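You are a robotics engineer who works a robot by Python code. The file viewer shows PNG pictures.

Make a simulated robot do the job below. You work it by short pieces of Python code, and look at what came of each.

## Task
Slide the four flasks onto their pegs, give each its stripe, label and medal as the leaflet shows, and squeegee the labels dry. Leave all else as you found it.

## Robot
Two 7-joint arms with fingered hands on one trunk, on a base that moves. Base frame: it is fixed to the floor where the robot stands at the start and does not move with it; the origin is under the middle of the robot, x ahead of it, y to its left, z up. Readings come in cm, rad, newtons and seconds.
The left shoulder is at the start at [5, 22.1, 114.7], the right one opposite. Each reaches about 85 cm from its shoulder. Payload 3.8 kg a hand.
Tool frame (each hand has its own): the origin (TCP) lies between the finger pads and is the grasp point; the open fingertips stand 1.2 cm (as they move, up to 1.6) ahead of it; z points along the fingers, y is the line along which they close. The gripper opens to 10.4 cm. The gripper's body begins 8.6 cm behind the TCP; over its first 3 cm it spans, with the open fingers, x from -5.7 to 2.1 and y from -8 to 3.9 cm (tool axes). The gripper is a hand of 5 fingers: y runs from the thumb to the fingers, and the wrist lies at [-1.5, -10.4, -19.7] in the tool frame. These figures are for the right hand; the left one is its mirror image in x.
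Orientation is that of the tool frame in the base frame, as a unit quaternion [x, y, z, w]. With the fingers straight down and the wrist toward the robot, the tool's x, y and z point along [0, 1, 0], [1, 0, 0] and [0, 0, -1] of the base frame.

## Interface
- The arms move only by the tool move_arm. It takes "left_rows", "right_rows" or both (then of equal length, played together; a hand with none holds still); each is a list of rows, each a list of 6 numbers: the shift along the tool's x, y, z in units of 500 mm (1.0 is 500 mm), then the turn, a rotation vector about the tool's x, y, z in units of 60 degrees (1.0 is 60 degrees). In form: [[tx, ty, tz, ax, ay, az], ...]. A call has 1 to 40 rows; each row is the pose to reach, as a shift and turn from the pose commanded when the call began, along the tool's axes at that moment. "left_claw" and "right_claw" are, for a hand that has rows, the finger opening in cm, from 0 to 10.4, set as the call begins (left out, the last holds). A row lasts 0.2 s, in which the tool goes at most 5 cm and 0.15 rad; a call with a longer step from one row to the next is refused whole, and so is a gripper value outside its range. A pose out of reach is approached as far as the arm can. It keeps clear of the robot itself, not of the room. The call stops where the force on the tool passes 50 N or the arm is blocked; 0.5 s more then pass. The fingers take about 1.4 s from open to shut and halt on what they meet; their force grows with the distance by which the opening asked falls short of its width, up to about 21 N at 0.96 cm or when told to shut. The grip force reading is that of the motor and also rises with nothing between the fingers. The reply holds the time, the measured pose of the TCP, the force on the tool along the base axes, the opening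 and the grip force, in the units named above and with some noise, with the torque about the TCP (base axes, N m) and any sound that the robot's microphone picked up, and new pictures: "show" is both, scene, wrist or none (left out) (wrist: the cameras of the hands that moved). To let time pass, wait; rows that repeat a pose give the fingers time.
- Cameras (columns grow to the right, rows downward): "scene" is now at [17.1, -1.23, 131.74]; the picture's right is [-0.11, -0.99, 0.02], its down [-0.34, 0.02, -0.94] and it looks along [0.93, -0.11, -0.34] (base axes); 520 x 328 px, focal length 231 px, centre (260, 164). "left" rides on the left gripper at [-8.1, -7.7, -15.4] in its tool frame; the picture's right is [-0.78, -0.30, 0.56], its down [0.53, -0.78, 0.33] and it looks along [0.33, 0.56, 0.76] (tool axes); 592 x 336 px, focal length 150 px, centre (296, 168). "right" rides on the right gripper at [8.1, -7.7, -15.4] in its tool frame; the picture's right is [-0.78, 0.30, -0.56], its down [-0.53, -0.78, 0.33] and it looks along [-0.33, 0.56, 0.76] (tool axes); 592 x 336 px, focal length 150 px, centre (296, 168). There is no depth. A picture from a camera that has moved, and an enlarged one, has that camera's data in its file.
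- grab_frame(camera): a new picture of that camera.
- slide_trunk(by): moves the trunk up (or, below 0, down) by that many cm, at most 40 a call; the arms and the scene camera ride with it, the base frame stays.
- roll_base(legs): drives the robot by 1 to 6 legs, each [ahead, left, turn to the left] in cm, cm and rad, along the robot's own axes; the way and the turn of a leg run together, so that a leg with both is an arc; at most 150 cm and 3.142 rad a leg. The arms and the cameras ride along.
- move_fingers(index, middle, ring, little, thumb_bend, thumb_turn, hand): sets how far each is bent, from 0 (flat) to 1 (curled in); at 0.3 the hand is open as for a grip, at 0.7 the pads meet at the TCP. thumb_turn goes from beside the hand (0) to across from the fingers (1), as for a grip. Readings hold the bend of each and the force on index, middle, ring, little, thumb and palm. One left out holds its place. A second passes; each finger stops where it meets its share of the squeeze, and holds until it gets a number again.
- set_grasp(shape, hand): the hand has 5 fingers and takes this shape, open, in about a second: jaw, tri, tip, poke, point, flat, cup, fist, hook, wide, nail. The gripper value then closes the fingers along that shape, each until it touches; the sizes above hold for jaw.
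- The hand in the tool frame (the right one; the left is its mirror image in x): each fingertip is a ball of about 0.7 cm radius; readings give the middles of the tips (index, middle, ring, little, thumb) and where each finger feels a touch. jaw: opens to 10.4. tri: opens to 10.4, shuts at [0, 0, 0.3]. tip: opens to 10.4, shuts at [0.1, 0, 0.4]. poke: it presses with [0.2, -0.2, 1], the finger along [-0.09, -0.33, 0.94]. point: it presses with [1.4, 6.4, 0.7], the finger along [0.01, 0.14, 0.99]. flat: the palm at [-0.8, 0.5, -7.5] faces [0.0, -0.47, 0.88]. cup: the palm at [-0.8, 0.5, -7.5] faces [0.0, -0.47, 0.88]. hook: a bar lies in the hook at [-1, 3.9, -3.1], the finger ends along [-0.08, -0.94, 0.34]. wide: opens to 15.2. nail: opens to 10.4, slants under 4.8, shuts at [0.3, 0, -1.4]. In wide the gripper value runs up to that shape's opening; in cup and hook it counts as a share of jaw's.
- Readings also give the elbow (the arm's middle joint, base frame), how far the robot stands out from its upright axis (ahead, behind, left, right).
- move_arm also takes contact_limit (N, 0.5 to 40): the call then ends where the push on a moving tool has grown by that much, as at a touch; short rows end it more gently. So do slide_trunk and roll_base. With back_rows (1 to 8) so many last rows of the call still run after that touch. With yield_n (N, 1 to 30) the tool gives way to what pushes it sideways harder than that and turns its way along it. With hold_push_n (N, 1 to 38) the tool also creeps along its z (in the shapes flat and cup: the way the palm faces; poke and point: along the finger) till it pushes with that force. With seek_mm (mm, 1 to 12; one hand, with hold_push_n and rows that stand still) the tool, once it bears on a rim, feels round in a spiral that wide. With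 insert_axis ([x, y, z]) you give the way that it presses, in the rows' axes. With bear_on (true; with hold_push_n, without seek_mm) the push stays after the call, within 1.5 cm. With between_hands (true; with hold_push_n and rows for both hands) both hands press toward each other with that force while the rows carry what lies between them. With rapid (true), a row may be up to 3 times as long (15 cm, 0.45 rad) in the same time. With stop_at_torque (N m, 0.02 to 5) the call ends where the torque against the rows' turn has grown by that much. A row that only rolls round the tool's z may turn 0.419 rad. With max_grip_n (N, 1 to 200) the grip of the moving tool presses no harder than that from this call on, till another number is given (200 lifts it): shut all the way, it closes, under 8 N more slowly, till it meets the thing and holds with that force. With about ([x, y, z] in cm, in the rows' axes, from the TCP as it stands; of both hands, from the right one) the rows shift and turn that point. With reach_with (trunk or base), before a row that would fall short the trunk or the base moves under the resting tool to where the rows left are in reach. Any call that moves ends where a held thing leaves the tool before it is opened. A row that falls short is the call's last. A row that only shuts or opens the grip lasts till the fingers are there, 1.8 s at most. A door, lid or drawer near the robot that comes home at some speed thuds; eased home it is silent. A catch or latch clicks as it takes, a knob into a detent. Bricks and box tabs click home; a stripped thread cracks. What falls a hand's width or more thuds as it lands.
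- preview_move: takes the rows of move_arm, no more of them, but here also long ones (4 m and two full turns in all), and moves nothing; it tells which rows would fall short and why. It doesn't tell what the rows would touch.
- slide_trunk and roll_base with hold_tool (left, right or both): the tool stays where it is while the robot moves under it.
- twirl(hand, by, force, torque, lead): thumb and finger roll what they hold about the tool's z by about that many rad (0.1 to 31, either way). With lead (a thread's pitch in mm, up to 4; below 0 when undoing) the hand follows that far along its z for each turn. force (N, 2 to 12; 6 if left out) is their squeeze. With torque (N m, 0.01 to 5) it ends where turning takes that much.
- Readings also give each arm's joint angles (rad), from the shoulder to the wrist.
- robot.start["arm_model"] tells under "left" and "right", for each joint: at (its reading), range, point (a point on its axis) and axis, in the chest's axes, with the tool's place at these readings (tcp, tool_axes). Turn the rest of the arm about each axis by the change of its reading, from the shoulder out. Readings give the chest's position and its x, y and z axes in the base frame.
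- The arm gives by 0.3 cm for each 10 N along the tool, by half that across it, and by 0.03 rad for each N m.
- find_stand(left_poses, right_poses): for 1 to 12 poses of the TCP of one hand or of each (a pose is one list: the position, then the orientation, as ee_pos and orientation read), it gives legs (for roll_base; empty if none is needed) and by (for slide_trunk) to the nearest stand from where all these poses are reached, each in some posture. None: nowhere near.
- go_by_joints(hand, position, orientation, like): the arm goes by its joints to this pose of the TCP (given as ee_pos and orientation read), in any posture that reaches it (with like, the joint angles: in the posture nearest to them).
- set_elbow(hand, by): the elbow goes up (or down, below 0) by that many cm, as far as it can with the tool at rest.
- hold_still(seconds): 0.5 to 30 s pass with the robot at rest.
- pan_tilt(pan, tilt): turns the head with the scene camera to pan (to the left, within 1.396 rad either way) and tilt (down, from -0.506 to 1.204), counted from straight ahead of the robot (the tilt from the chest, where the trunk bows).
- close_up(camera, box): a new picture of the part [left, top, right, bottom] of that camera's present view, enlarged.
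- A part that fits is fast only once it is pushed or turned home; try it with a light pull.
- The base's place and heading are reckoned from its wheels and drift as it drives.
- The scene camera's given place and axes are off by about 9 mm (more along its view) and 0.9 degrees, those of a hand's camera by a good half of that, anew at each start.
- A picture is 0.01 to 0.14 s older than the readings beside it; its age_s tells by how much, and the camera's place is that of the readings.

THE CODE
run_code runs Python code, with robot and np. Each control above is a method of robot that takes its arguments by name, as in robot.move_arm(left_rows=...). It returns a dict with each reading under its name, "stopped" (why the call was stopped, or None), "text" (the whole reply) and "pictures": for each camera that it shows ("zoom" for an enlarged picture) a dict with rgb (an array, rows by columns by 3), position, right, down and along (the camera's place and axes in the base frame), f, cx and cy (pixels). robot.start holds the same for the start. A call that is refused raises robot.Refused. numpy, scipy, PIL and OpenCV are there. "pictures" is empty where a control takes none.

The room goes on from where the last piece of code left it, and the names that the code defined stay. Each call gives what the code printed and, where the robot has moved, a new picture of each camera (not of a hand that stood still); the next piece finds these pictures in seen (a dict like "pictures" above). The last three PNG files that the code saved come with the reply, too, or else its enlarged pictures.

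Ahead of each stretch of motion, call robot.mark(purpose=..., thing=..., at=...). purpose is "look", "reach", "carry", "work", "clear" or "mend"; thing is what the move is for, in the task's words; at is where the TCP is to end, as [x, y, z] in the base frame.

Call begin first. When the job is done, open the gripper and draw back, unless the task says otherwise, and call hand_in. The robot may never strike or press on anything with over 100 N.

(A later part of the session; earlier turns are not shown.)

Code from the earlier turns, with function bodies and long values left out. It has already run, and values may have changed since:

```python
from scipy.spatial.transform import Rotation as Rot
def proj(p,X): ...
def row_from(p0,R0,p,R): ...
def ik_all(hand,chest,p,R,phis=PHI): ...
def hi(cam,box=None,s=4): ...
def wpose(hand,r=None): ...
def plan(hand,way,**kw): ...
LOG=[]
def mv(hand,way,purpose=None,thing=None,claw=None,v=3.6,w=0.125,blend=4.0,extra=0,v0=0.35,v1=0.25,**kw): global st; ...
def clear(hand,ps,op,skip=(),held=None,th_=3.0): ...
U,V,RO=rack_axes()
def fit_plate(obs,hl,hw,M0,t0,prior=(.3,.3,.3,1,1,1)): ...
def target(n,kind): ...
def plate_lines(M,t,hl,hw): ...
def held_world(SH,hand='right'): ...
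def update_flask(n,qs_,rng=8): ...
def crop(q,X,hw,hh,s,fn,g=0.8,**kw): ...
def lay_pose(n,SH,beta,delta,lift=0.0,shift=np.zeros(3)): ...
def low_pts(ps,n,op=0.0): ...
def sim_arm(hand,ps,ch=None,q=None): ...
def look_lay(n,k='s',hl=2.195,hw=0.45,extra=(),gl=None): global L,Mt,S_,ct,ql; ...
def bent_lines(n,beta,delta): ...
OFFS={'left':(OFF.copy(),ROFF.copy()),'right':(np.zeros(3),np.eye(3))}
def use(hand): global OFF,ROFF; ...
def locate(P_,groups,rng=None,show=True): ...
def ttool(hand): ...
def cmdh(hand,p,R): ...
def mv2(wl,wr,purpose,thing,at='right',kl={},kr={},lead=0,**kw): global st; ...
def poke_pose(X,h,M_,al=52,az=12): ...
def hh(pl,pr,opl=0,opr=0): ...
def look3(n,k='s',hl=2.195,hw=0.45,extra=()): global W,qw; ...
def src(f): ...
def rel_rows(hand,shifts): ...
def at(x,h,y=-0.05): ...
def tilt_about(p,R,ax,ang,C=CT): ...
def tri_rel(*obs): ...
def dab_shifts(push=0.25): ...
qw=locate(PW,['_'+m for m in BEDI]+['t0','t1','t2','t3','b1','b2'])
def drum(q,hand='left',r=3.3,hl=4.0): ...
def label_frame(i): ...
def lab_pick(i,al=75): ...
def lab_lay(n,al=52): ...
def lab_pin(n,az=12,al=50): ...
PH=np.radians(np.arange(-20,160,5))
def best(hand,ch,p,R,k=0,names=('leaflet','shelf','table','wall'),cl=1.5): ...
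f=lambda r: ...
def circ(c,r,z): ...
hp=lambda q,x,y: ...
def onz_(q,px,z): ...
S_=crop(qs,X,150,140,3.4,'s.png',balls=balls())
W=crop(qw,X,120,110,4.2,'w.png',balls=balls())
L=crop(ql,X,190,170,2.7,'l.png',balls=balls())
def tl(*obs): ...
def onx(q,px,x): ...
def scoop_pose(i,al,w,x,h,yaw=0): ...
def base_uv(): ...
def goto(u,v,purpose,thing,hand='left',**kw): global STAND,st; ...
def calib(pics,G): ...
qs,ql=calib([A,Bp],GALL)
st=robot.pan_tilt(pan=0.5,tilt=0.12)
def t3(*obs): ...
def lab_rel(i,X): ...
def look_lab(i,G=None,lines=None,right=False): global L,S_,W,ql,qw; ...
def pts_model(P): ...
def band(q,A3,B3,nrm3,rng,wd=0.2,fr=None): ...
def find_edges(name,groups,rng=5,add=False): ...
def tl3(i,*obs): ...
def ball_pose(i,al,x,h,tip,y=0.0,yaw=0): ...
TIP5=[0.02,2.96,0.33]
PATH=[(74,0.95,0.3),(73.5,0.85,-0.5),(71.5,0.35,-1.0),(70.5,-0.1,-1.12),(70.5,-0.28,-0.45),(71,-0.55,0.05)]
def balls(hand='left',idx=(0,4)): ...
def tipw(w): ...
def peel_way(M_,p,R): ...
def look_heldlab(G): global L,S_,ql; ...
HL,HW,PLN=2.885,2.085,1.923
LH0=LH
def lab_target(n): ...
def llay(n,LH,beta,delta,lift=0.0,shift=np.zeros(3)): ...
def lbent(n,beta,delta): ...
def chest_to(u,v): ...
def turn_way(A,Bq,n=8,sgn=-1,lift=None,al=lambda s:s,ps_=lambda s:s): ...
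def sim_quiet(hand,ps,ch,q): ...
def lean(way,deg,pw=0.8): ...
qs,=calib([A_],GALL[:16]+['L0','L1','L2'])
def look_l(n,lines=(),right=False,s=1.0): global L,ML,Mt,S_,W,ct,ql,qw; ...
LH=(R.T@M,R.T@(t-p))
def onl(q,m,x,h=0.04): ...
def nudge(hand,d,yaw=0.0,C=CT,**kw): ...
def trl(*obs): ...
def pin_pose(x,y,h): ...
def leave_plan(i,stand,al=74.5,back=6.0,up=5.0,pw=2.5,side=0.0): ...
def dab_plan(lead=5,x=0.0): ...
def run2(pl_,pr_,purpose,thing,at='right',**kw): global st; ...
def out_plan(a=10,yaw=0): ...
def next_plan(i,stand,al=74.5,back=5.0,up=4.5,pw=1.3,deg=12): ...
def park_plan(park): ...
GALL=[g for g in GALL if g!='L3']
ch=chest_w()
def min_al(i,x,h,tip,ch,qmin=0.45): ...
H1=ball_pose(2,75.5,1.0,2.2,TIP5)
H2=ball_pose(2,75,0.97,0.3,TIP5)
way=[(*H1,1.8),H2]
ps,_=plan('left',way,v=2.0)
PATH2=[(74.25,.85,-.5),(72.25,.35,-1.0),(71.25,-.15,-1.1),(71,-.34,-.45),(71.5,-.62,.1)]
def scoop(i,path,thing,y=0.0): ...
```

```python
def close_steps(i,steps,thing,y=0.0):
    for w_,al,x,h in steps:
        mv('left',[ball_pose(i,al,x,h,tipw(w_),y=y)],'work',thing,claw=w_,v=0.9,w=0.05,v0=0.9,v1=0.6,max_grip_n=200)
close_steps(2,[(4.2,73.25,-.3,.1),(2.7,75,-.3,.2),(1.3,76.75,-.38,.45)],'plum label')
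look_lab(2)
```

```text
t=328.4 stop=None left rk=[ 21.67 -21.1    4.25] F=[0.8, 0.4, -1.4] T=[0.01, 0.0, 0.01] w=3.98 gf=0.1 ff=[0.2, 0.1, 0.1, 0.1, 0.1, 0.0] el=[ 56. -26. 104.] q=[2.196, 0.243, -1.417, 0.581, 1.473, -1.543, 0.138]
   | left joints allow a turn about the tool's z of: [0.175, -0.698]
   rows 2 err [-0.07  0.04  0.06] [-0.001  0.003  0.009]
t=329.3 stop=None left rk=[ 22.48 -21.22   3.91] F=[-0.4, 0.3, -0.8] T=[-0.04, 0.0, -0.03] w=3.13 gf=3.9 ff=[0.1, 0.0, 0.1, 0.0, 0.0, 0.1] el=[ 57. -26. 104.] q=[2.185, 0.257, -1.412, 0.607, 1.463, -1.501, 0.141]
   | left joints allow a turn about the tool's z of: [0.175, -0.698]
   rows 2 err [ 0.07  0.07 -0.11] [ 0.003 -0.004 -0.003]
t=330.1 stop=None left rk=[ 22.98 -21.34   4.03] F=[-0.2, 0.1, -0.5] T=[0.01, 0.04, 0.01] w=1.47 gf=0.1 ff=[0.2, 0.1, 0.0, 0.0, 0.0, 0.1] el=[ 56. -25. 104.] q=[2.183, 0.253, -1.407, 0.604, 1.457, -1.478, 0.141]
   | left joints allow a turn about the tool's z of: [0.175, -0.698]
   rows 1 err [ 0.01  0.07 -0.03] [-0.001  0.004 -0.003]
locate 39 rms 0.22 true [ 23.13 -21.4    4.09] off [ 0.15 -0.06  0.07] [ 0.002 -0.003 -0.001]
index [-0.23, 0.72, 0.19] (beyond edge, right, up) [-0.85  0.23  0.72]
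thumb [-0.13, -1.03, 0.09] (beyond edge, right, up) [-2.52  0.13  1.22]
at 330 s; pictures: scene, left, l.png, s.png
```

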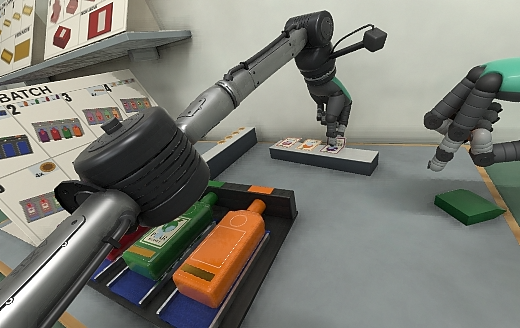

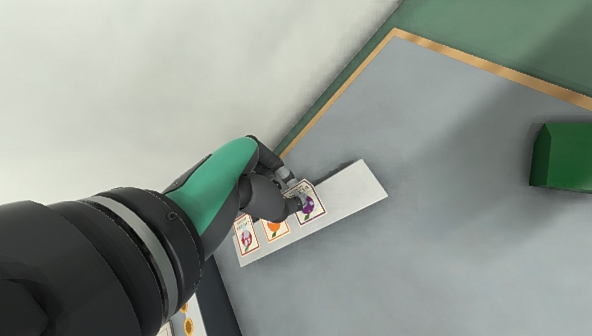

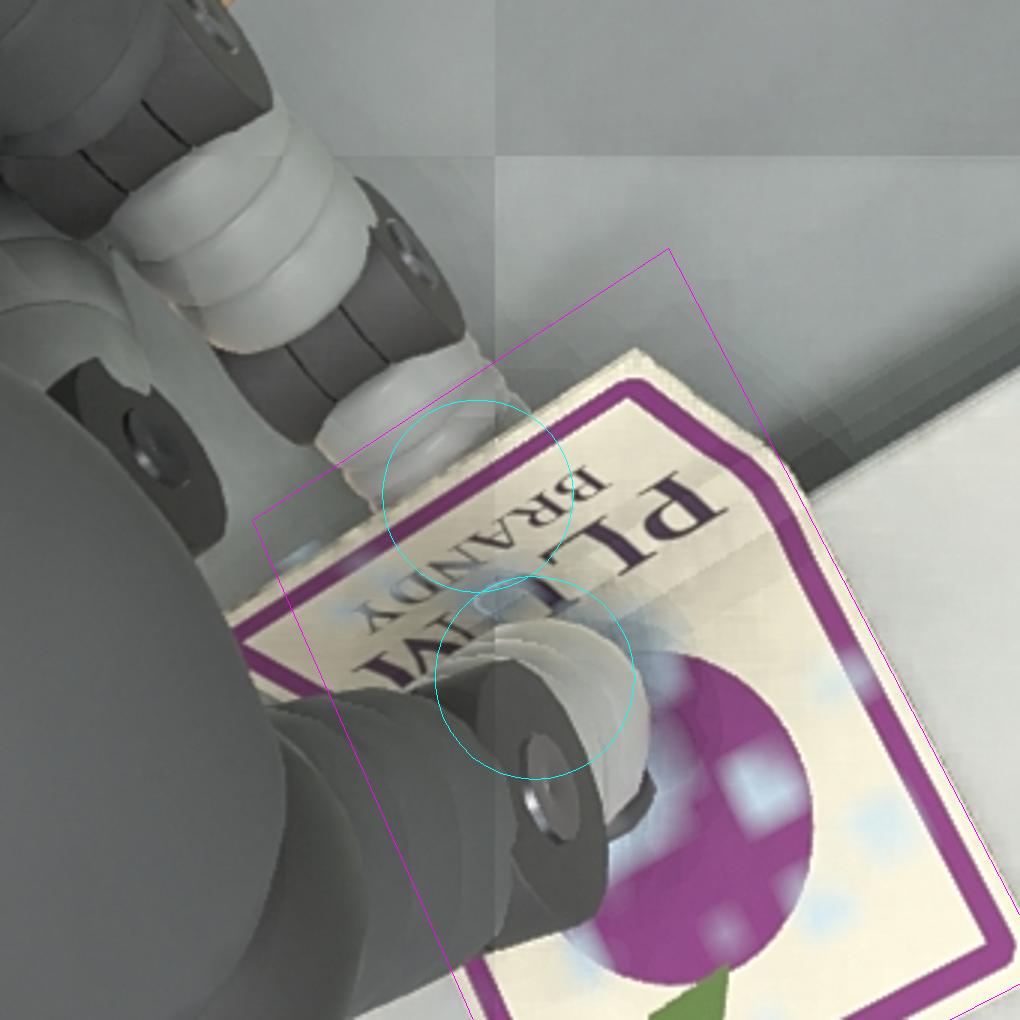

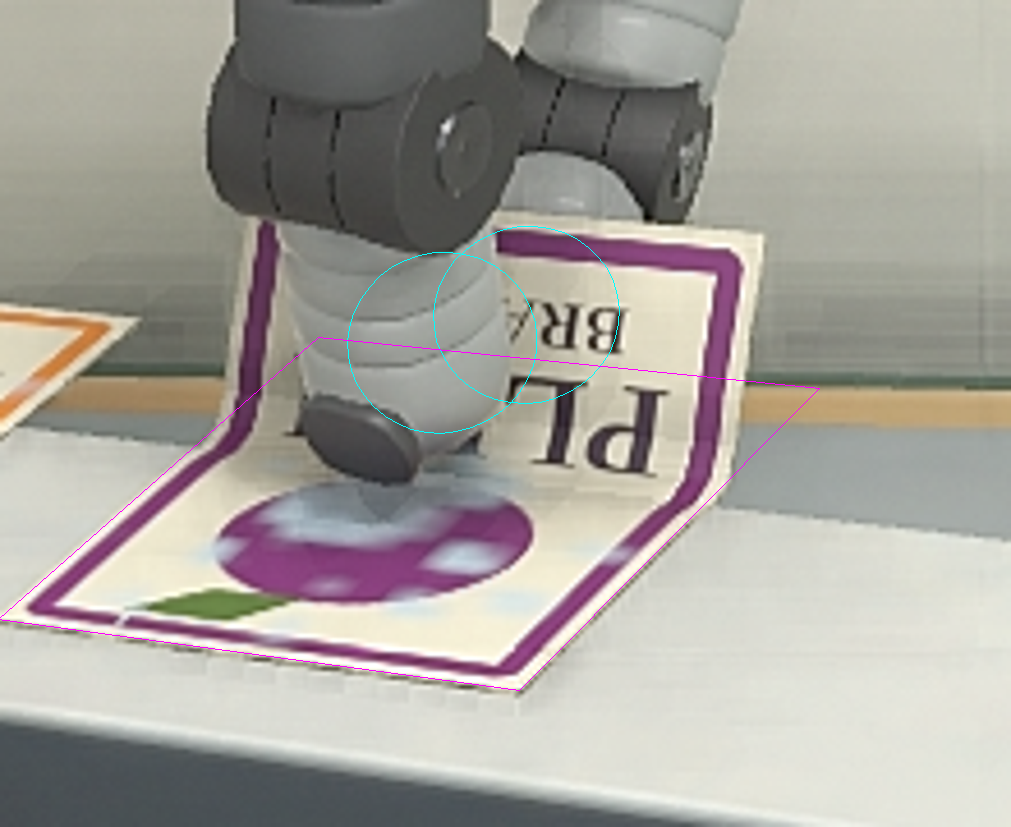

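```python
r_=robot.grab_frame(camera='left'); print([k for k in r_.keys()][:12]); print(r_['text'][:600])
# how did the pear pinch go?
for s_ in LOG[-32:]:
    print(s_['clock'],s_['left_grip_width'],s_['left_fingertips'][0],s_['left_fingertips'][4],s_['left_finger forces'][0],s_['left_finger forces'][4])
```

```text
['stopped', 'text', 'taken', 'pictures']
taken
266.0 0.85 [-0.15, 1.19, 0.33] [-0.02, -1.23, 0.27] 2.2 0.0
267.5 1.02 [-0.15, 1.19, 0.33] [-0.02, -1.23, 0.27] 0.0 0.1
273.9 4.9 [-0.03, 3.23, 0.43] [0.0, -3.31, 0.25] 0.0 0.0
275.8 4.9 [-0.03, 3.23, 0.43] [0.0, -3.31, 0.25] 0.0 0.0
278.4 4.9 [-0.03, 3.23, 0.43] [0.0, -3.31, 0.25] 0.0 0.0
279.7 4.9 [-0.03, 3.23, 0.43] [0.0, -3.31, 0.25] 0.0 0.0
282.2 4.9 [-0.03, 3.23, 0.43] [0.0, -3.31, 0.25] 0.0 0.0
284.2 4.9 [-0.03, 3.23, 0.43] [0.0, -3.31, 0.25] 0.1 0.1
285.6 4.9 [-0.03, 3.23, 0.43] [0.0, -3.31, 0.25] 0.1 0.0
286.2 4.04 [-0.05, 2.63, 0.47] [0.0, -2.64, 0.25] 0.1 0.0
286.9 2.84 [0.01, 1.96, 0.42] [-0.01, -1.97, 0.26] 0.0 0.0
287.6 1.88 [-0.13, 1.49, 0.44] [0.04, -1.75, 0.29] 0.0 0.0
289.6 0.0 [-0.28, 0.37, 0.37] [-0.08, -0.68, 0.34] 4.7 4.4
292.1 0.0 [-0.28, 0.37, 0.37] [-0.08, -0.68, 0.34] 4.6 4.3
294.0 0.0 [-0.16, 0.37, 0.39] [-0.02, -0.79, 0.31] 5.3 5.5
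299.2 0.0 [-0.14, 0.16, 0.34] [-0.09, -0.76, 0.35] 5.1 5.1
301.1 0.0 [-0.14, 0.19, 0.36] [-0.09, -0.76, 0.35] 5.2 4.9
301.7 0.0 [-0.14, 0.19, 0.36] [-0.09, -0.76, 0.35] 5.3 4.8
304.7 0.0 [-0.14, 0.19, 0.36] [-0.09, -0.76, 0.35] 4.7 4.4
305.4 0.0 [-0.14, 0.19, 0.36] [-0.09, -0.76, 0.35] 4.8 4.4
307.7 0.0 [-0.14, 0.19, 0.36] [-0.09, -0.76, 0.35] 4.5 4.3
309.3 1.5 [-0.13, 1.38, 0.35] [0.01, -1.15, 0.24] 0.4 0.0
310.3 0.73 [-0.13, 1.0, 0.45] [0.01, -1.15, 0.24] 0.8 0.0
311.8 0.89 [-0.06, 1.12, 0.4] [0.01, -1.15, 0.24] 0.0 0.1
316.7 0.88 [-0.06, 1.12, 0.4] [0.01, -1.15, 0.24] 0.1 0.1
321.7 4.93 [0.04, 3.22, 0.38] [0.03, -3.31, 0.25] 0.1 0.0
323.9 4.93 [0.04, 3.22, 0.38] [0.03, -3.31, 0.25] 0.1 0.0
325.8 4.93 [0.04, 3.22, 0.38] [0.03, -3.31, 0.25] 0.0 0.0
327.6 4.93 [0.04, 3.22, 0.38] [0.03, -3.31, 0.25] 0.1 0.0
328.4 3.98 [0.01, 2.58, 0.41] [-0.03, -2.58, 0.15] 0.2 0.1
329.3 3.13 [0.02, 1.97, 0.3] [0.03, -2.07, 0.15] 0.1 0.0
330.1 1.47 [-0.23, 0.72, 0.19] [-0.13, -1.03, 0.09] 0.2 0.0
at 330 s; pictures: none, as the robot has not moved
```

```python
def pinch_peel(i,thing,out=0.25):
    M_,c=label_frame(i); p,R=wpose('left')
    mv('left',[(p+M_[:,0]*out,R)],'work',thing,claw=0,max_grip_n=4,v=0.15,v0=0.9,v1=0.9,extra=3)
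    ff=st['left_finger forces']; print(st['left_fingertips'][0],st['left_fingertips'][4])
    if ff[0]>2 and ff[4]>2:
        p,R=wpose('left'); mv('left',peel_way(M_,p,R),'carry',thing,v=1.0,v0=0.4,v1=0.5)
pinch_peel(2,'plum label')
LG=['L0','L1']; GALL=[g for g in GALL if g!='L2']
look_heldlab(LG+['t2','t3','_orange','_green','M0','M1','M2','M3'])
```

```text
t=331.6 stop=None left rk=[ 23.17 -21.48   4.06] F=[-0.1, -0.3, 0.0] T=[0.02, 0.0, 0.02] w=0.0 gf=4.2 ff=[3.1, 0.1, 0.0, 0.0, 3.8, 0.1] el=[ 56. -26. 104.] q=[2.185, 0.234, -1.405, 0.571, 1.457, -1.477, 0.126]
   | left_mean force: [0.07, 0.28, 0.09]
   | left_touch: [[-0.16, -0.14, 0.28], -, -, -, [0.06, -0.34, 0.38]]
   | right_mean force: [-0.13, -0.04, -0.26]
   | left joints allow a turn about the tool's z of: [0.175, -0.698]
   rows 5 err [-0.06 -0.09  0.03] [ 0.001 -0.001 -0.   ]
[-0.21, 0.39, 0.42] [-0.03, -0.83, 0.27]
t=333.8 stop=None left rk=[ 20.66 -21.09   9.4 ] F=[0.2, -0.5, -0.3] T=[0.01, -0.01, -0.01] w=0.0 gf=4.3 ff=[3.0, 0.0, 0.0, 0.1, 3.7, 0.1] el=[ 55. -24. 106.] q=[2.269, 0.3, -1.412, 0.681, 1.496, -1.567, 0.178]
   | left_touch: [[-0.06, -0.09, 0.28], -, -, -, [-0.13, -0.15, 0.4]]
   | left joints allow a turn about the tool's z of: [0.349, -0.873]
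   rows 8 err [ 0.13 -0.19  0.04] [-0.     0.    -0.001]
locate 46 rms 0.3 true [ 20.78 -20.99   9.41] off [0.12 0.1  0.01] [-0.    -0.    -0.003]
at 334 s; pictures: scene, left, l.png, s.png
```

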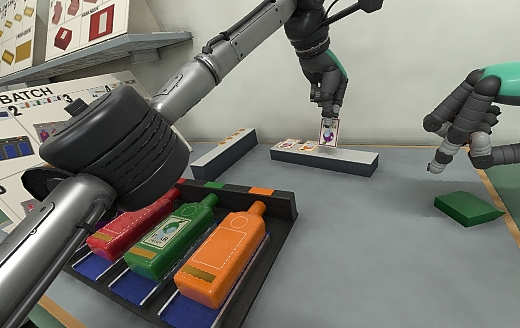

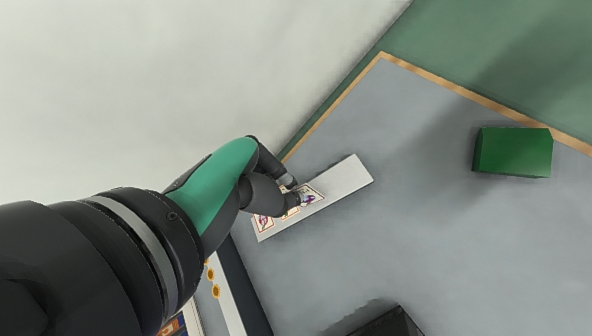

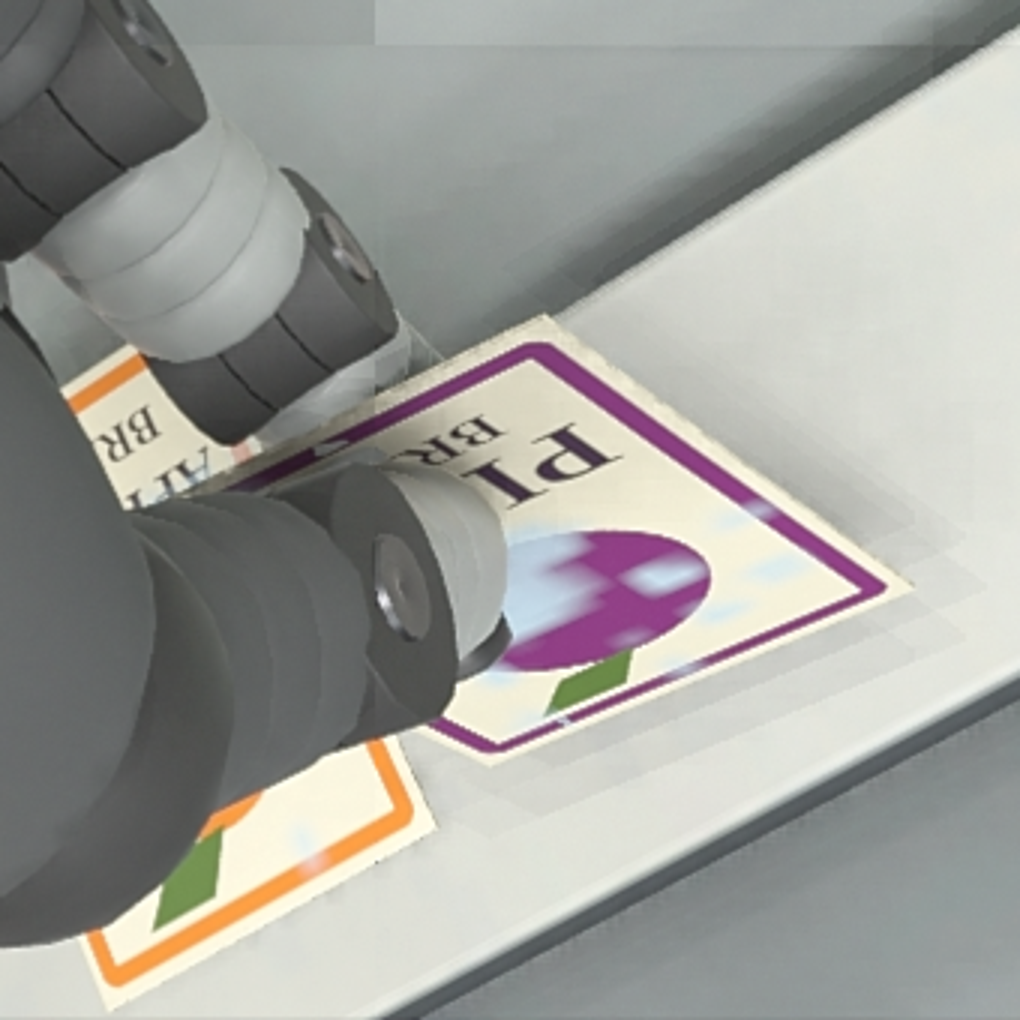

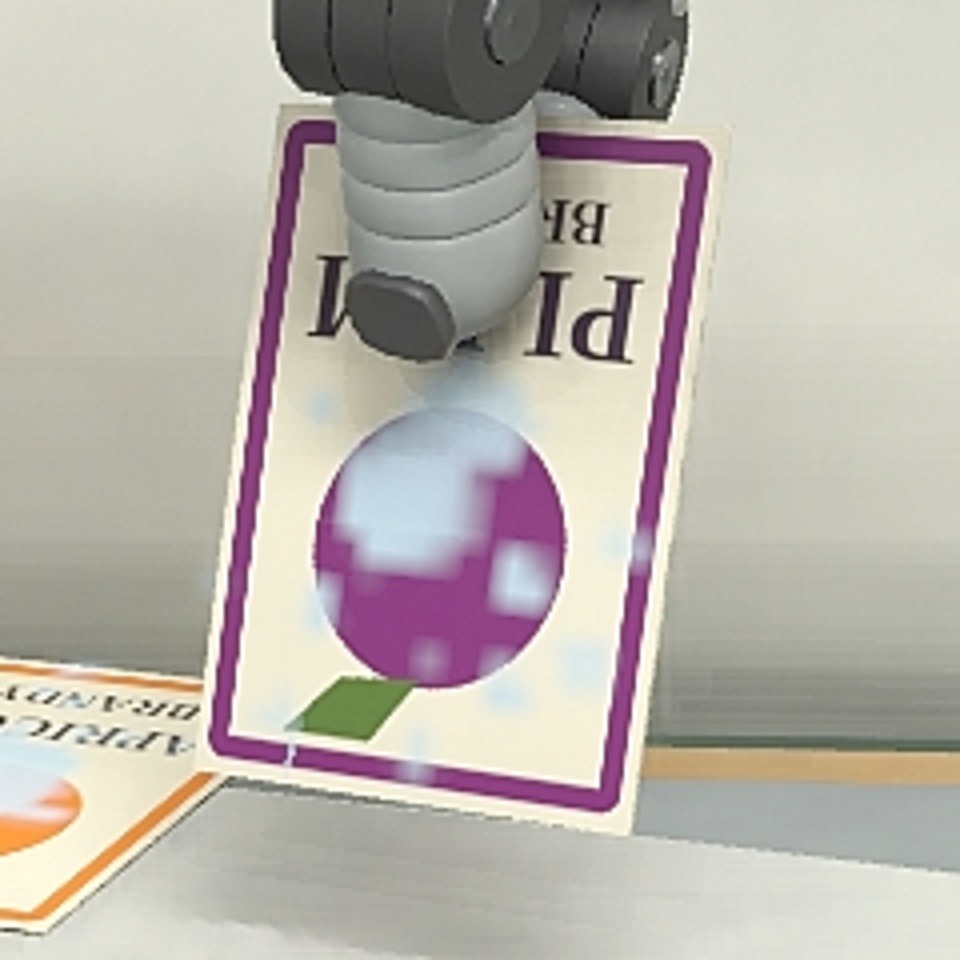

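```python
def fit_held(obs):
    global LH
    M0,t0=held_world(LH0,'left'); M1,t1=fit_plate(obs,HL,HW,M0,t0); p,R=ttool('left'); LH=(R.T@M1,R.T@(t1-p))
    print('LH rot vs nominal',np.degrees(Rot.from_matrix(LH0[0].T@LH[0]).as_rotvec()).round(1),'t',LH[1].round(2),'nominal',LH0[1].round(2))
    for q,n,px in obs:
        C={'BL':(HL,HW,0),'FL':(HL,-HW,0),'BR':(-HL,HW,0),'FR':(-HL,-HW,0)}
        if n in C: print(q['cam'],n,(proj(q,t1+M1@C[n])-px).round(1),end=' ')
    print()
LHpear=LH
print('pear',np.degrees(Rot.from_matrix(LH0[0].T@LH[0]).as_rotvec()).round(1),LH[1].round(2))
fit_held([(qs,'BL',S_(733,125)),(qs,'FL',S_(281,103)),(qs,'BR',S_(631,836)),(qs,'FR',S_(195,768)),(ql,'BL',L(546,314)),(ql,'BR',L(914,586)),(ql,'FR',L(489,768))])
import inspect as _i
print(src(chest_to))
for n,stands in (('purple',[(3,-33),(4,-33),(4,-30),(6,-30),(4,-36),(2,-36),(7,-33)]),):
    for u_,v_ in stands:
        ch=chest_to(u_,v_); o=[]
        for be,dl_ in ((42,0),(46,12.5)):
            m,ph,q=best('left',ch,*llay(n,LH,be,dl_),k=0); o.append((round(float(m),2),round(ph),None if q is None else q.round(2).tolist()))
        Mt_,c_=target(n,'l'); m,ph,q=best('right',ch,*poke_pose(c_+Mt_[:,1]*1.92,0,Mt_,al=55,az=0),k=1); 
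        print(u_,v_,o,'R',round(float(m),2),round(ph),None if q is None else q.round(2))
```

```text
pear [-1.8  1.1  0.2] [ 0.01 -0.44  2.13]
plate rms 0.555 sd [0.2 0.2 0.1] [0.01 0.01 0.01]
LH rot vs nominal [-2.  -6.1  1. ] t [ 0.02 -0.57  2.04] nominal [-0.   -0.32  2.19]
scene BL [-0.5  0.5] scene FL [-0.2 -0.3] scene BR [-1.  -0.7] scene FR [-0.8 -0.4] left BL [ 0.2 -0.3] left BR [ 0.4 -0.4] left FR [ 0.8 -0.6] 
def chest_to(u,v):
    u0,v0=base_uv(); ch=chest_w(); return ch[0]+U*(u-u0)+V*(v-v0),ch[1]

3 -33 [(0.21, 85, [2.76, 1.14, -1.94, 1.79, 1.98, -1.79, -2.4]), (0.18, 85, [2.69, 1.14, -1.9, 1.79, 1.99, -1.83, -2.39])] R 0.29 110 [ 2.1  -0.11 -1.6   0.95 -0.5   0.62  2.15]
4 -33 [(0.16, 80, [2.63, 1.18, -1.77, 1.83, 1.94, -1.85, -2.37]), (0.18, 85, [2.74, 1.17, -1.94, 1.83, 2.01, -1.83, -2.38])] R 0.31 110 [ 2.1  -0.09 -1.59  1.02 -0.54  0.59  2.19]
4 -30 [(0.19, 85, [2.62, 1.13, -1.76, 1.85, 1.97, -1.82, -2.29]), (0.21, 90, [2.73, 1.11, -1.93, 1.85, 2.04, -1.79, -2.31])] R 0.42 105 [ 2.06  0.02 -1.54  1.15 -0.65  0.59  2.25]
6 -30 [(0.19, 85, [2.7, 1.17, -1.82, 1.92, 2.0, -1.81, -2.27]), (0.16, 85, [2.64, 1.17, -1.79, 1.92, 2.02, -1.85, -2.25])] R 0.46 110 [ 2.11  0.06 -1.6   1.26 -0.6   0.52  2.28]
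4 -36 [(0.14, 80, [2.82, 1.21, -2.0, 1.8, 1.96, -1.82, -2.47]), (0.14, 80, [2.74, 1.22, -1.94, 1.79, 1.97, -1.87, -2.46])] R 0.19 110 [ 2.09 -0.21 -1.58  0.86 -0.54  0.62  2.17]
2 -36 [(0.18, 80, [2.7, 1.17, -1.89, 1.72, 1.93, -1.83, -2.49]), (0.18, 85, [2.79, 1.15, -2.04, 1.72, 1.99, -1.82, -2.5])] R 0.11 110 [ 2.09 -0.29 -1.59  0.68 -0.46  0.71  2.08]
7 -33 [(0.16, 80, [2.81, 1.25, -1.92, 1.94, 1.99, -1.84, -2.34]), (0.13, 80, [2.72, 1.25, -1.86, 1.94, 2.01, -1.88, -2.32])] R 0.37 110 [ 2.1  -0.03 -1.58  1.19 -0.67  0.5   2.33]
at 334 s; pictures: none, as the robot has not moved
```

```python
def carry_plan(n,stand,up=3.2,deg=16,lift=2.2,rx=-4.0,rh=2.5,start=None):
    u0,v0=base_uv(); d=U*(stand[0]-u0)+V*(stand[1]-v0)
    A=wpose('left'); H=llay(n,LH,42,0,lift=0.6+up); H=(H[0]-d,H[1])
    wl=lean(turn_way(A,H,lift=lambda s:lift*np.sin(np.pi*s**.6),al=lambda s:s/.8),deg,1.0)
    pl_,_=plan('left',wl,v=3.0,w=0.14,v0=0.3)
    Mt_,c_=target(n,'l'); Pp=poke_pose(c_+Mt_[:,1]*2.2+Mt_[:,0]*rx,rh+up,Mt_,al=55,az=0); Pp=(Pp[0]-d,Pp[1])
    pr_,_=plan('right',[Pp],v=3.2,v0=0.25)
    k=len(pl_)-len(pr_)+3 if start is None else start
    pr_=[wpose('right')]*k+pr_
    return pl_,pr_,d
def lab_spheres():
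    return np.array([list(LH[1]+LH[0]@[x,y,0])+[0.15] for x in (-HL,0,HL) for y in (-HW,0,HW)])
def check_carry(pl_,pr_,d):
    n=max(len(pl_),len(pr_)); print(len(pl_),len(pr_),[hh(pl_[min(i,len(pl_)-1)],pr_[min(i,len(pr_)-1)],0)[0] for i in range(n)])
    sim_arm('left',pl_); clear('left',pl_,0,held=lab_spheres()); sim_arm('right',pr_); clear('right',pr_,0)
    print('roll:'); clear('left',[(pl_[-1][0]+d*s,pl_[-1][1]) for s in np.linspace(0,1,9)],0,held=lab_spheres(),th_=5); clear('right',[(pr_[-1][0]+d*s,pr_[-1][1]) for s in np.linspace(0,1,9)],0,th_=5)
pl_,pr_,d=carry_plan('purple',(4,-31)); check_carry(pl_,pr_,d)
clear('left',[llay('purple',LH,42,0,lift=0.6),llay('purple',LH,46,12.5)],0,th_=6)
```

```text
23 26 [11.4, 11.61, 12.34, 13.15, 14.08, 14.77, 13.99, 13.35, 12.85, 12.59, 12.61, 12.83, 12.85, 12.84, 13.08, 13.74, 13.7, 13.2, 11.94, 10.88, 9.19, 7.57, 5.83, 4.46, 3.97, 3.25]
end q [ 2.4   1.09 -1.4   1.76  1.91 -2.01 -2.28] min margins [0.57 0.72 1.16 0.68 0.95 0.   0.72] err 0.0
arm clearance {}
clearance {'labels': (1.9, 0, [2.2, -0.8, 4.9])}
end q [ 2.33  0.09 -1.75  1.17 -0.19  0.61  2.09] min margins [0.61 0.49 0.79 0.84 2.65 1.19 0.92] err 0.0
arm clearance {}
clearance {}
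roll:
clearance {'rackwall': (2.9, 2, [2.2, -0.8, 4.9]), 'greenneck': (4.4, 2, [2.2, -0.8, 4.9]), 'green': (4.7, 3, [2.2, -0.8, 4.9]), 'red': (3.7, 6, [2.2, -0.8, 4.9]), 'redneck': (4.2, 4, [-2.0, -1.2, 4.9]), 'purple': (3.7, 8, [2.2, -0.8, 4.9])}
clearance {'rackwall': (4.4, 2, [0.1, -0.7, 0.3])}
clearance {'beds': (2.7, 1, [-0.1, 0.7, 0.4]), 'purple': (0.2, 1, [-0.1, 0.7, 0.4]), 'red': (3.1, 1, [4.4, 3.1, -4.5]), 'table': (4.5, 1, [-0.1, 0.7, 0.4])}
at 334 s; pictures: none, as the robot has not moved
```

```python
def pv2(pl_,pr_):
    rows={}
    for hd_,ps_ in (('left',pl_),('right',pr_)):
        p0,R0_=wpose(hd_); rows[hd_]=[[float(x) for x in row_from(p0,R0_,p,R)] for p,R in ps_]
    n=max(len(r) for r in rows.values())
    for r in rows.values(): r+=[r[-1]]*(n-len(r))
    print(robot.preview_move(left_rows=rows['left'],right_rows=rows['right'])['text'][:700])
pv2(pl_,pr_)
Q=sim_arm('left',pl_); print(Q[:,5].round(2))
```

```text
every row is in reach
left fingertips at the last pose, as now bent (base frame): [[72.4, 2.0, 98.7], [69.7, -0.1, 103.8], [70.2, -1.6, 104.6], [70.4, -2.7, 105.1], [73.2, 2.2, 99.6]]
right fingertips at the last pose, as now bent (base frame): [[77.0, -1.2, 98.8], [79.2, -3.9, 102.6], [80.9, -4.0, 103.1], [82.2, -4.0, 103.6], [77.6, -4.0, 102.2]]
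end q [ 2.4   1.09 -1.4   1.76  1.91 -2.01 -2.28] min margins [0.57 0.72 1.16 0.68 0.95 0.   0.72] err 0.0
arm clearance {}
[-1.57 -1.57 -1.59 -1.6  -1.62 -1.64 -1.66 -1.68 -1.71 -1.73 -1.76 -1.78 -1.81 -1.83 -1.86 -1.88 -1.9  -1.93 -1.96 -1.99 -2.01 -2.01 -2.01]
at 334 s; pictures: scene
```

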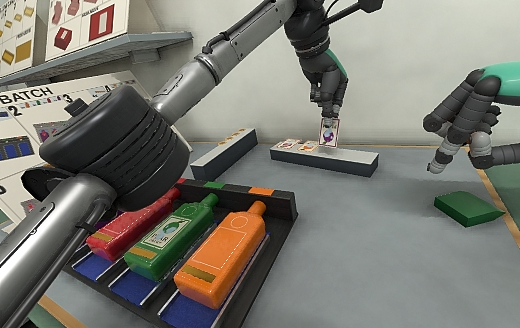

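```python
def carry_plan(n,stand,up=3.2,deg=16,lift=2.2,rx=-4.0,rh=2.5,start=None,be=39):
    u0,v0=base_uv(); d=U*(stand[0]-u0)+V*(stand[1]-v0)
    A=wpose('left'); H=llay(n,LH,be,0,lift=0.6+up); H=(H[0]-d,H[1])
    wl=lean(turn_way(A,H,lift=lambda s:lift*np.sin(np.pi*s**.6),al=lambda s:s/.8),deg,1.0)
    pl_,_=plan('left',wl,v=3.0,w=0.14,v0=0.3)
    Mt_,c_=target(n,'l'); Pp=poke_pose(c_+Mt_[:,1]*2.2+Mt_[:,0]*rx,rh+up,Mt_,al=55,az=0); Pp=(Pp[0]-d,Pp[1])
    pr_,_=plan('right',[Pp],v=3.0,v0=0.25)
    k=len(pl_)-len(pr_)+1 if start is None else start
    pr_=[wpose('right')]*k+pr_
    return pl_,pr_,d
pl_,pr_,d=carry_plan('purple',(4,-31)); check_carry(pl_,pr_,d)
run2(pl_,pr_,'carry','plum label',at='left')
print(st['left_finger forces'])
if st['stopped'] is None and st['left_finger forces'][0]>1.5:
    goto(4,-31,'carry','plum label')
    K=calib([hi('scene',[100,100,480,328],4),dict(hi('left',[200,0,520,336],4))],GALL)
    look_l('purple',right=True)
```

```text
23 24 [11.4, 11.6, 12.31, 13.07, 13.93, 14.69, 13.88, 13.14, 12.59, 12.29, 12.27, 12.48, 12.45, 11.35, 9.75, 7.93, 6.78, 5.84, 5.21, 4.6, 4.01, 4.04, 4.2, 3.38]
end q [ 2.29  1.12 -1.27  1.82  1.86 -2.01 -2.26] min margins [0.67 0.72 1.16 0.68 1.01 0.   0.74] err 0.0
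arm clearance {}
clearance {'labels': (1.9, 0, [2.2, -0.8, 4.9])}
end q [ 2.33  0.09 -1.75  1.17 -0.19  0.61  2.09] min margins [0.61 0.49 0.79 0.84 2.65 1.19 0.92] err 0.0
arm clearance {}
clearance {}
roll:
clearance {'rackwall': (2.9, 2, [2.2, -0.8, 4.9]), 'greenneck': (4.4, 2, [2.2, -0.8, 4.9]), 'green': (4.7, 3, [2.2, -0.8, 4.9]), 'red': (3.7, 6, [2.2, -0.8, 4.9]), 'redneck': (4.2, 4, [-2.0, -1.2, 4.9]), 'purple': (3.7, 8, [2.2, -0.8, 4.9])}
clearance {'rackwall': (4.4, 2, [0.1, -0.7, 0.3])}
t=339.2 stop=None left rk=[ 0.21 -6.93 11.22] F=[0.1, -0.2, 0.1] T=[-0.02, 0.02, 0.01] w=0.0 gf=3.6 ff=[3.1, 0.0, 0.0, 0.1, 3.6, 0.0] el=[ 42.  -5. 103.] q=[2.386, 1.131, -1.351, 1.812, 1.89, -1.988, -2.274]
   | left_touch: [[-0.09, -0.1, 0.36], -, -, -, [-0.11, -0.25, 0.4]]
   | left joints allow a turn about the tool's z of: [0.873, -2.793]
   | right joints allow a turn about the tool's z of: [0.873, -0.524]
t=339.2 stop=None right rk=[  3.92 -11.66  11.06] F=[0.1, 0.5, 0.1] T=[0.01, -0.01, 0.01] w=0.01 gf=0.0 ff=[0.0, 0.0, 0.0, 0.0, 0.0, 0.0] el=[ 55. -74. 107.] q=[2.342, 0.089, -1.744, 1.171, -0.201, 0.616, 2.101]
   | left_touch: [[-0.09, -0.1, 0.36], -, -, -, [-0.11, -0.25, 0.4]]
   | left joints allow a turn about the tool's z of: [0.873, -2.793]
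   | right joints allow a turn about the tool's z of: [0.873, -0.524]
[3.1, 0.0, 0.0, 0.1, 3.6, 0.0]
None 341.4 [14.59, -27.07, 0.323] [-11.85  21.36   0.  ]
K6_0_e (230, 0.62)
K6_1_e (142, 0.64)
{'st6.x': -0.491, 'st6.y': 0.079, 'st6.a': 0.01, 'st6.z': 0.01, 'st6.rx': -0.001, 'st6.ry': -0.001} base [  4.16 -30.83]
locate 79 rms 0.53 true [-11.41  14.28  11.15] off [ 0.04  0.02 -0.05] [0.006 0.005 0.   ]
locate 72 rms 0.35 true [-7.64  9.68 11.05] off [ 0.02  0.08 -0.04] [ 0.001 -0.003 -0.003]
right tip (left,far,down) [-4.41  2.46 -6.4 ]
at 341 s; pictures: scene, right, left, l.png, s.png, w.png
```

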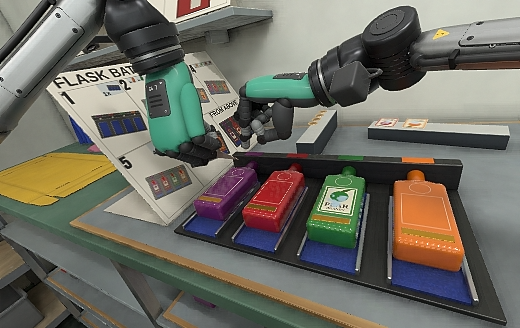

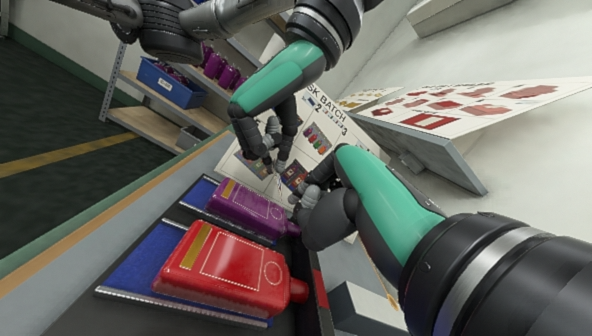

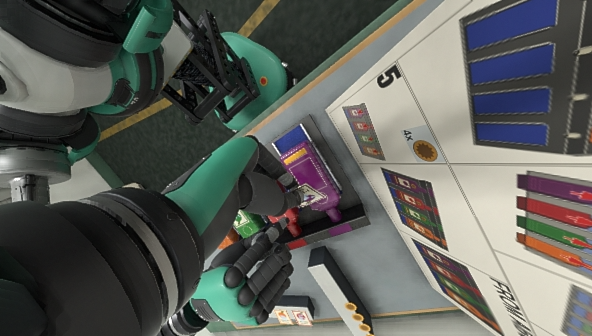

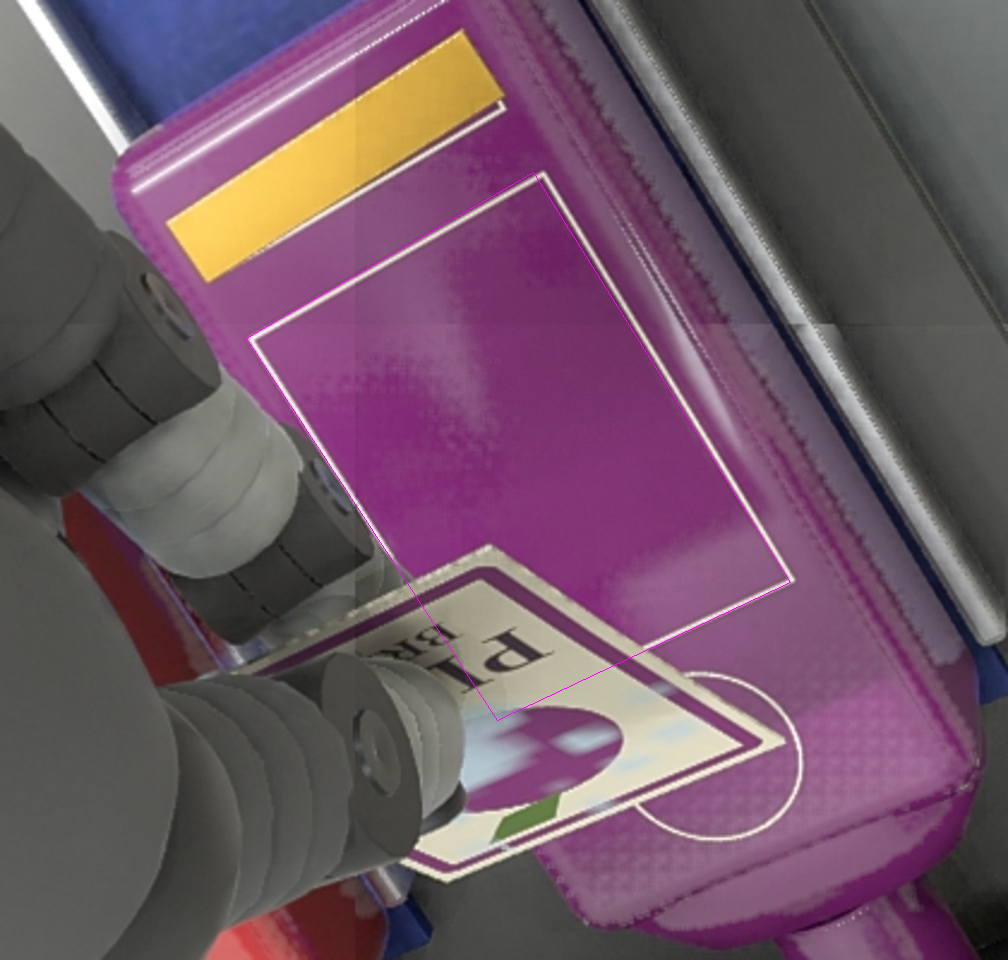

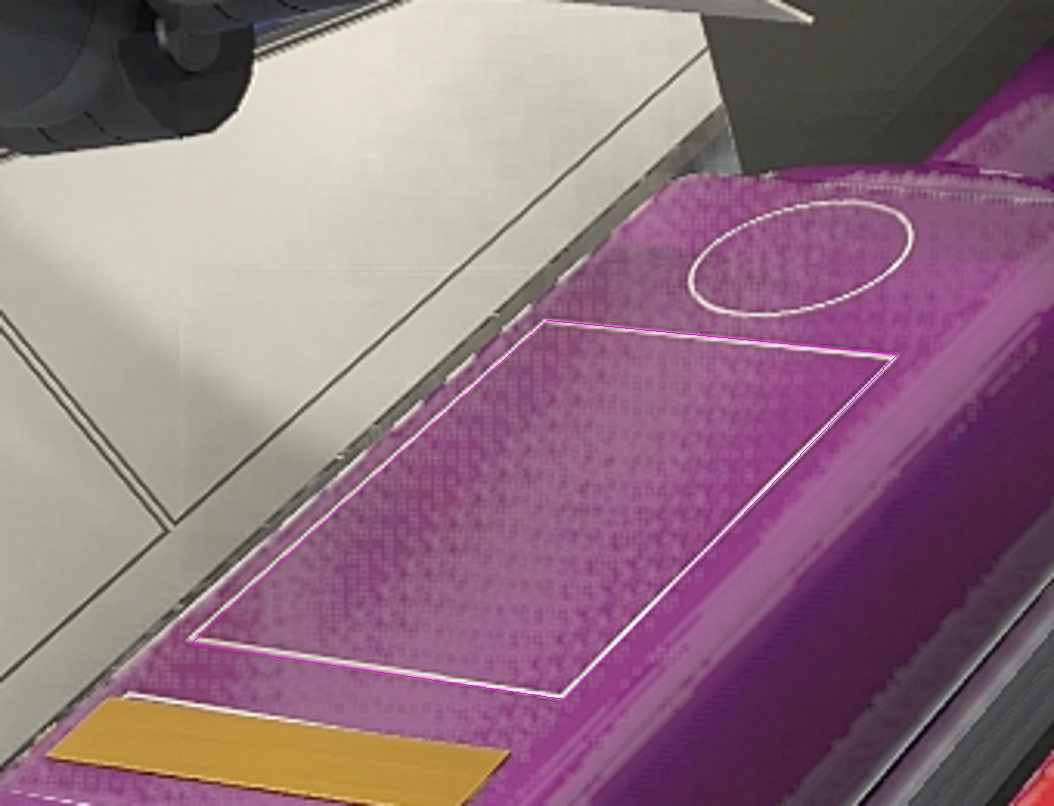

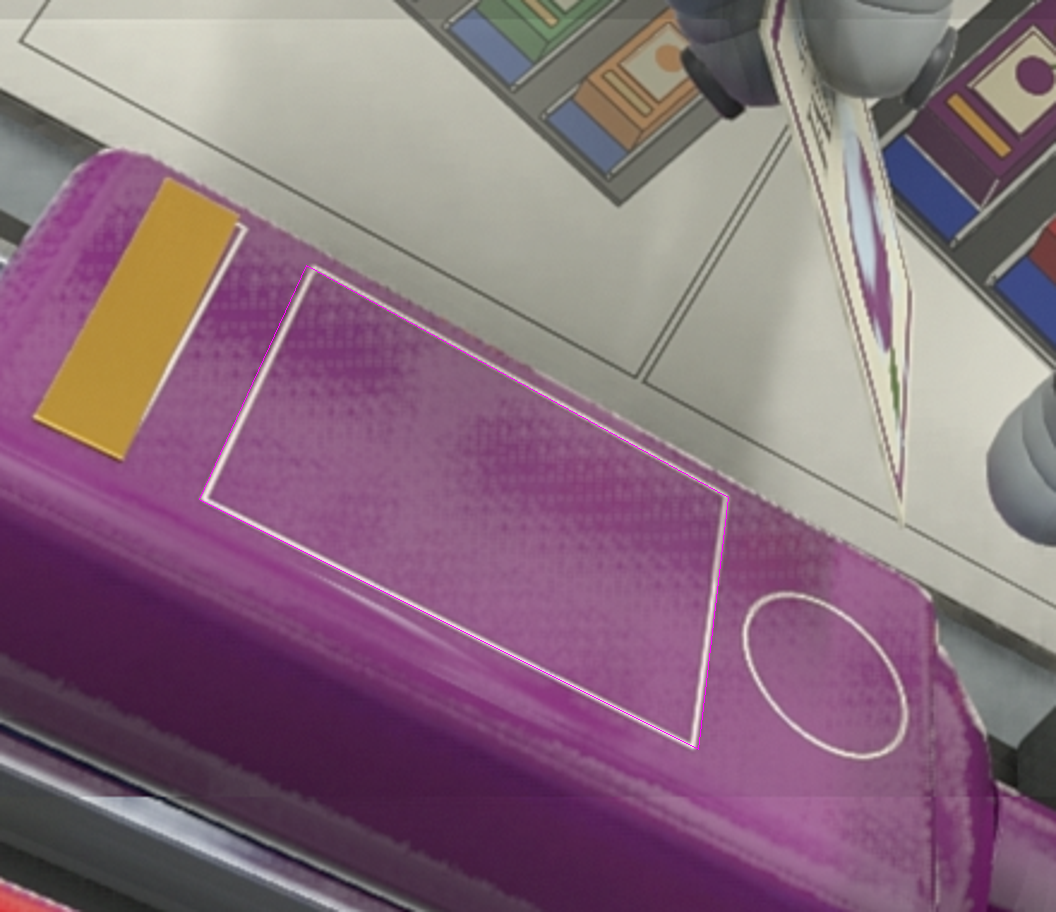

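```python
update_flask('purple',[ql,qs,qw],5); Mt,ct=target('purple','l'); ML=lab_target('purple')[0]
fit_held([(ql,'BL',L(490,545)),(ql,'BR',L(786,741)),(ql,'FR',L(447,882)),(qw,'FR',W(903,524)),(qw,'BR',W(912,291)),(qs,'FR',S_(813,20))])
M1,t1=held_world(LH,'left'); print('beta',np.degrees(np.arcsin(M1[2,0])).round(1),'roll',np.degrees(np.arcsin(M1[2,1])).round(1),'free end',((t1-M1[:,0]*HL-ct)@ML).round(2))
crop(qw,t1,140,140,3.5,'w.png',lines=[plate_lines(M1,t1,HL,HW)]); crop(qs,t1,140,100,3.5,'s.png',lines=[plate_lines(M1,t1,HL,HW)])
for be,dl_ in ((42,0),(46,6),(46,12.5),(44,12),(42,11.5)):
    p,R=llay('purple',LH,be,dl_); X=p+R@(np.array(st['left_fingertips'][0])+[0.05,-0.27,-0.1]); print(be,dl_,'alpha',np.degrees(np.arcsin(-R[2,2])).round(1),'index centre',((X-ct)@ML).round(2),'pear:',end=' ')
    p,R=llay('purple',LHpear,be,dl_); X=p+R@(np.array([-0.14,0.19,0.36])+[0.05,-0.27,-0.1]); print(np.degrees(np.arcsin(-R[2,2])).round(1),((X-ct)@ML).round(2))
```

```text
purple 97 rms 0.32 [-9.974 14.221  0.003] -> [-9.97  14.246 -0.004]
plate rms 0.875 sd [0.2 0.2 0.1] [0.01 0.01 0.01]
LH rot vs nominal [-3.1 -3.9  0.3] t [ 0.04 -0.44  2.12] nominal [-0.   -0.32  2.19]
left BL [-0.1  0. ] left BR [-1.  -0.8] left FR [ 0.3 -1.6] right FR [0.9 0.6] right BR [1.3 0.9] scene FR [-0.9 -0.8] 
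beta 41.2 roll 1.3 free end [-2.96  0.08 -3.65]
42 0 alpha 47.9 index centre [ 0.89  0.14 -2.92] pear: 42.9 [ 0.88  0.07 -2.98]
46 6 alpha 51.9 index centre [ 1.3   0.14 -2.38] pear: 46.9 [ 1.28  0.07 -2.45]
46 12.5 alpha 51.9 index centre [ 1.71  0.14 -1.38] pear: 46.9 [ 1.69  0.07 -1.44]
44 12 alpha 49.9 index centre [ 1.73  0.14 -1.3 ] pear: 44.9 [ 1.72  0.07 -1.36]
42 11.5 alpha 47.9 index centre [ 1.76  0.14 -1.22] pear: 42.9 [ 1.74  0.07 -1.28]
at 341 s; pictures: w.png, s.png
```

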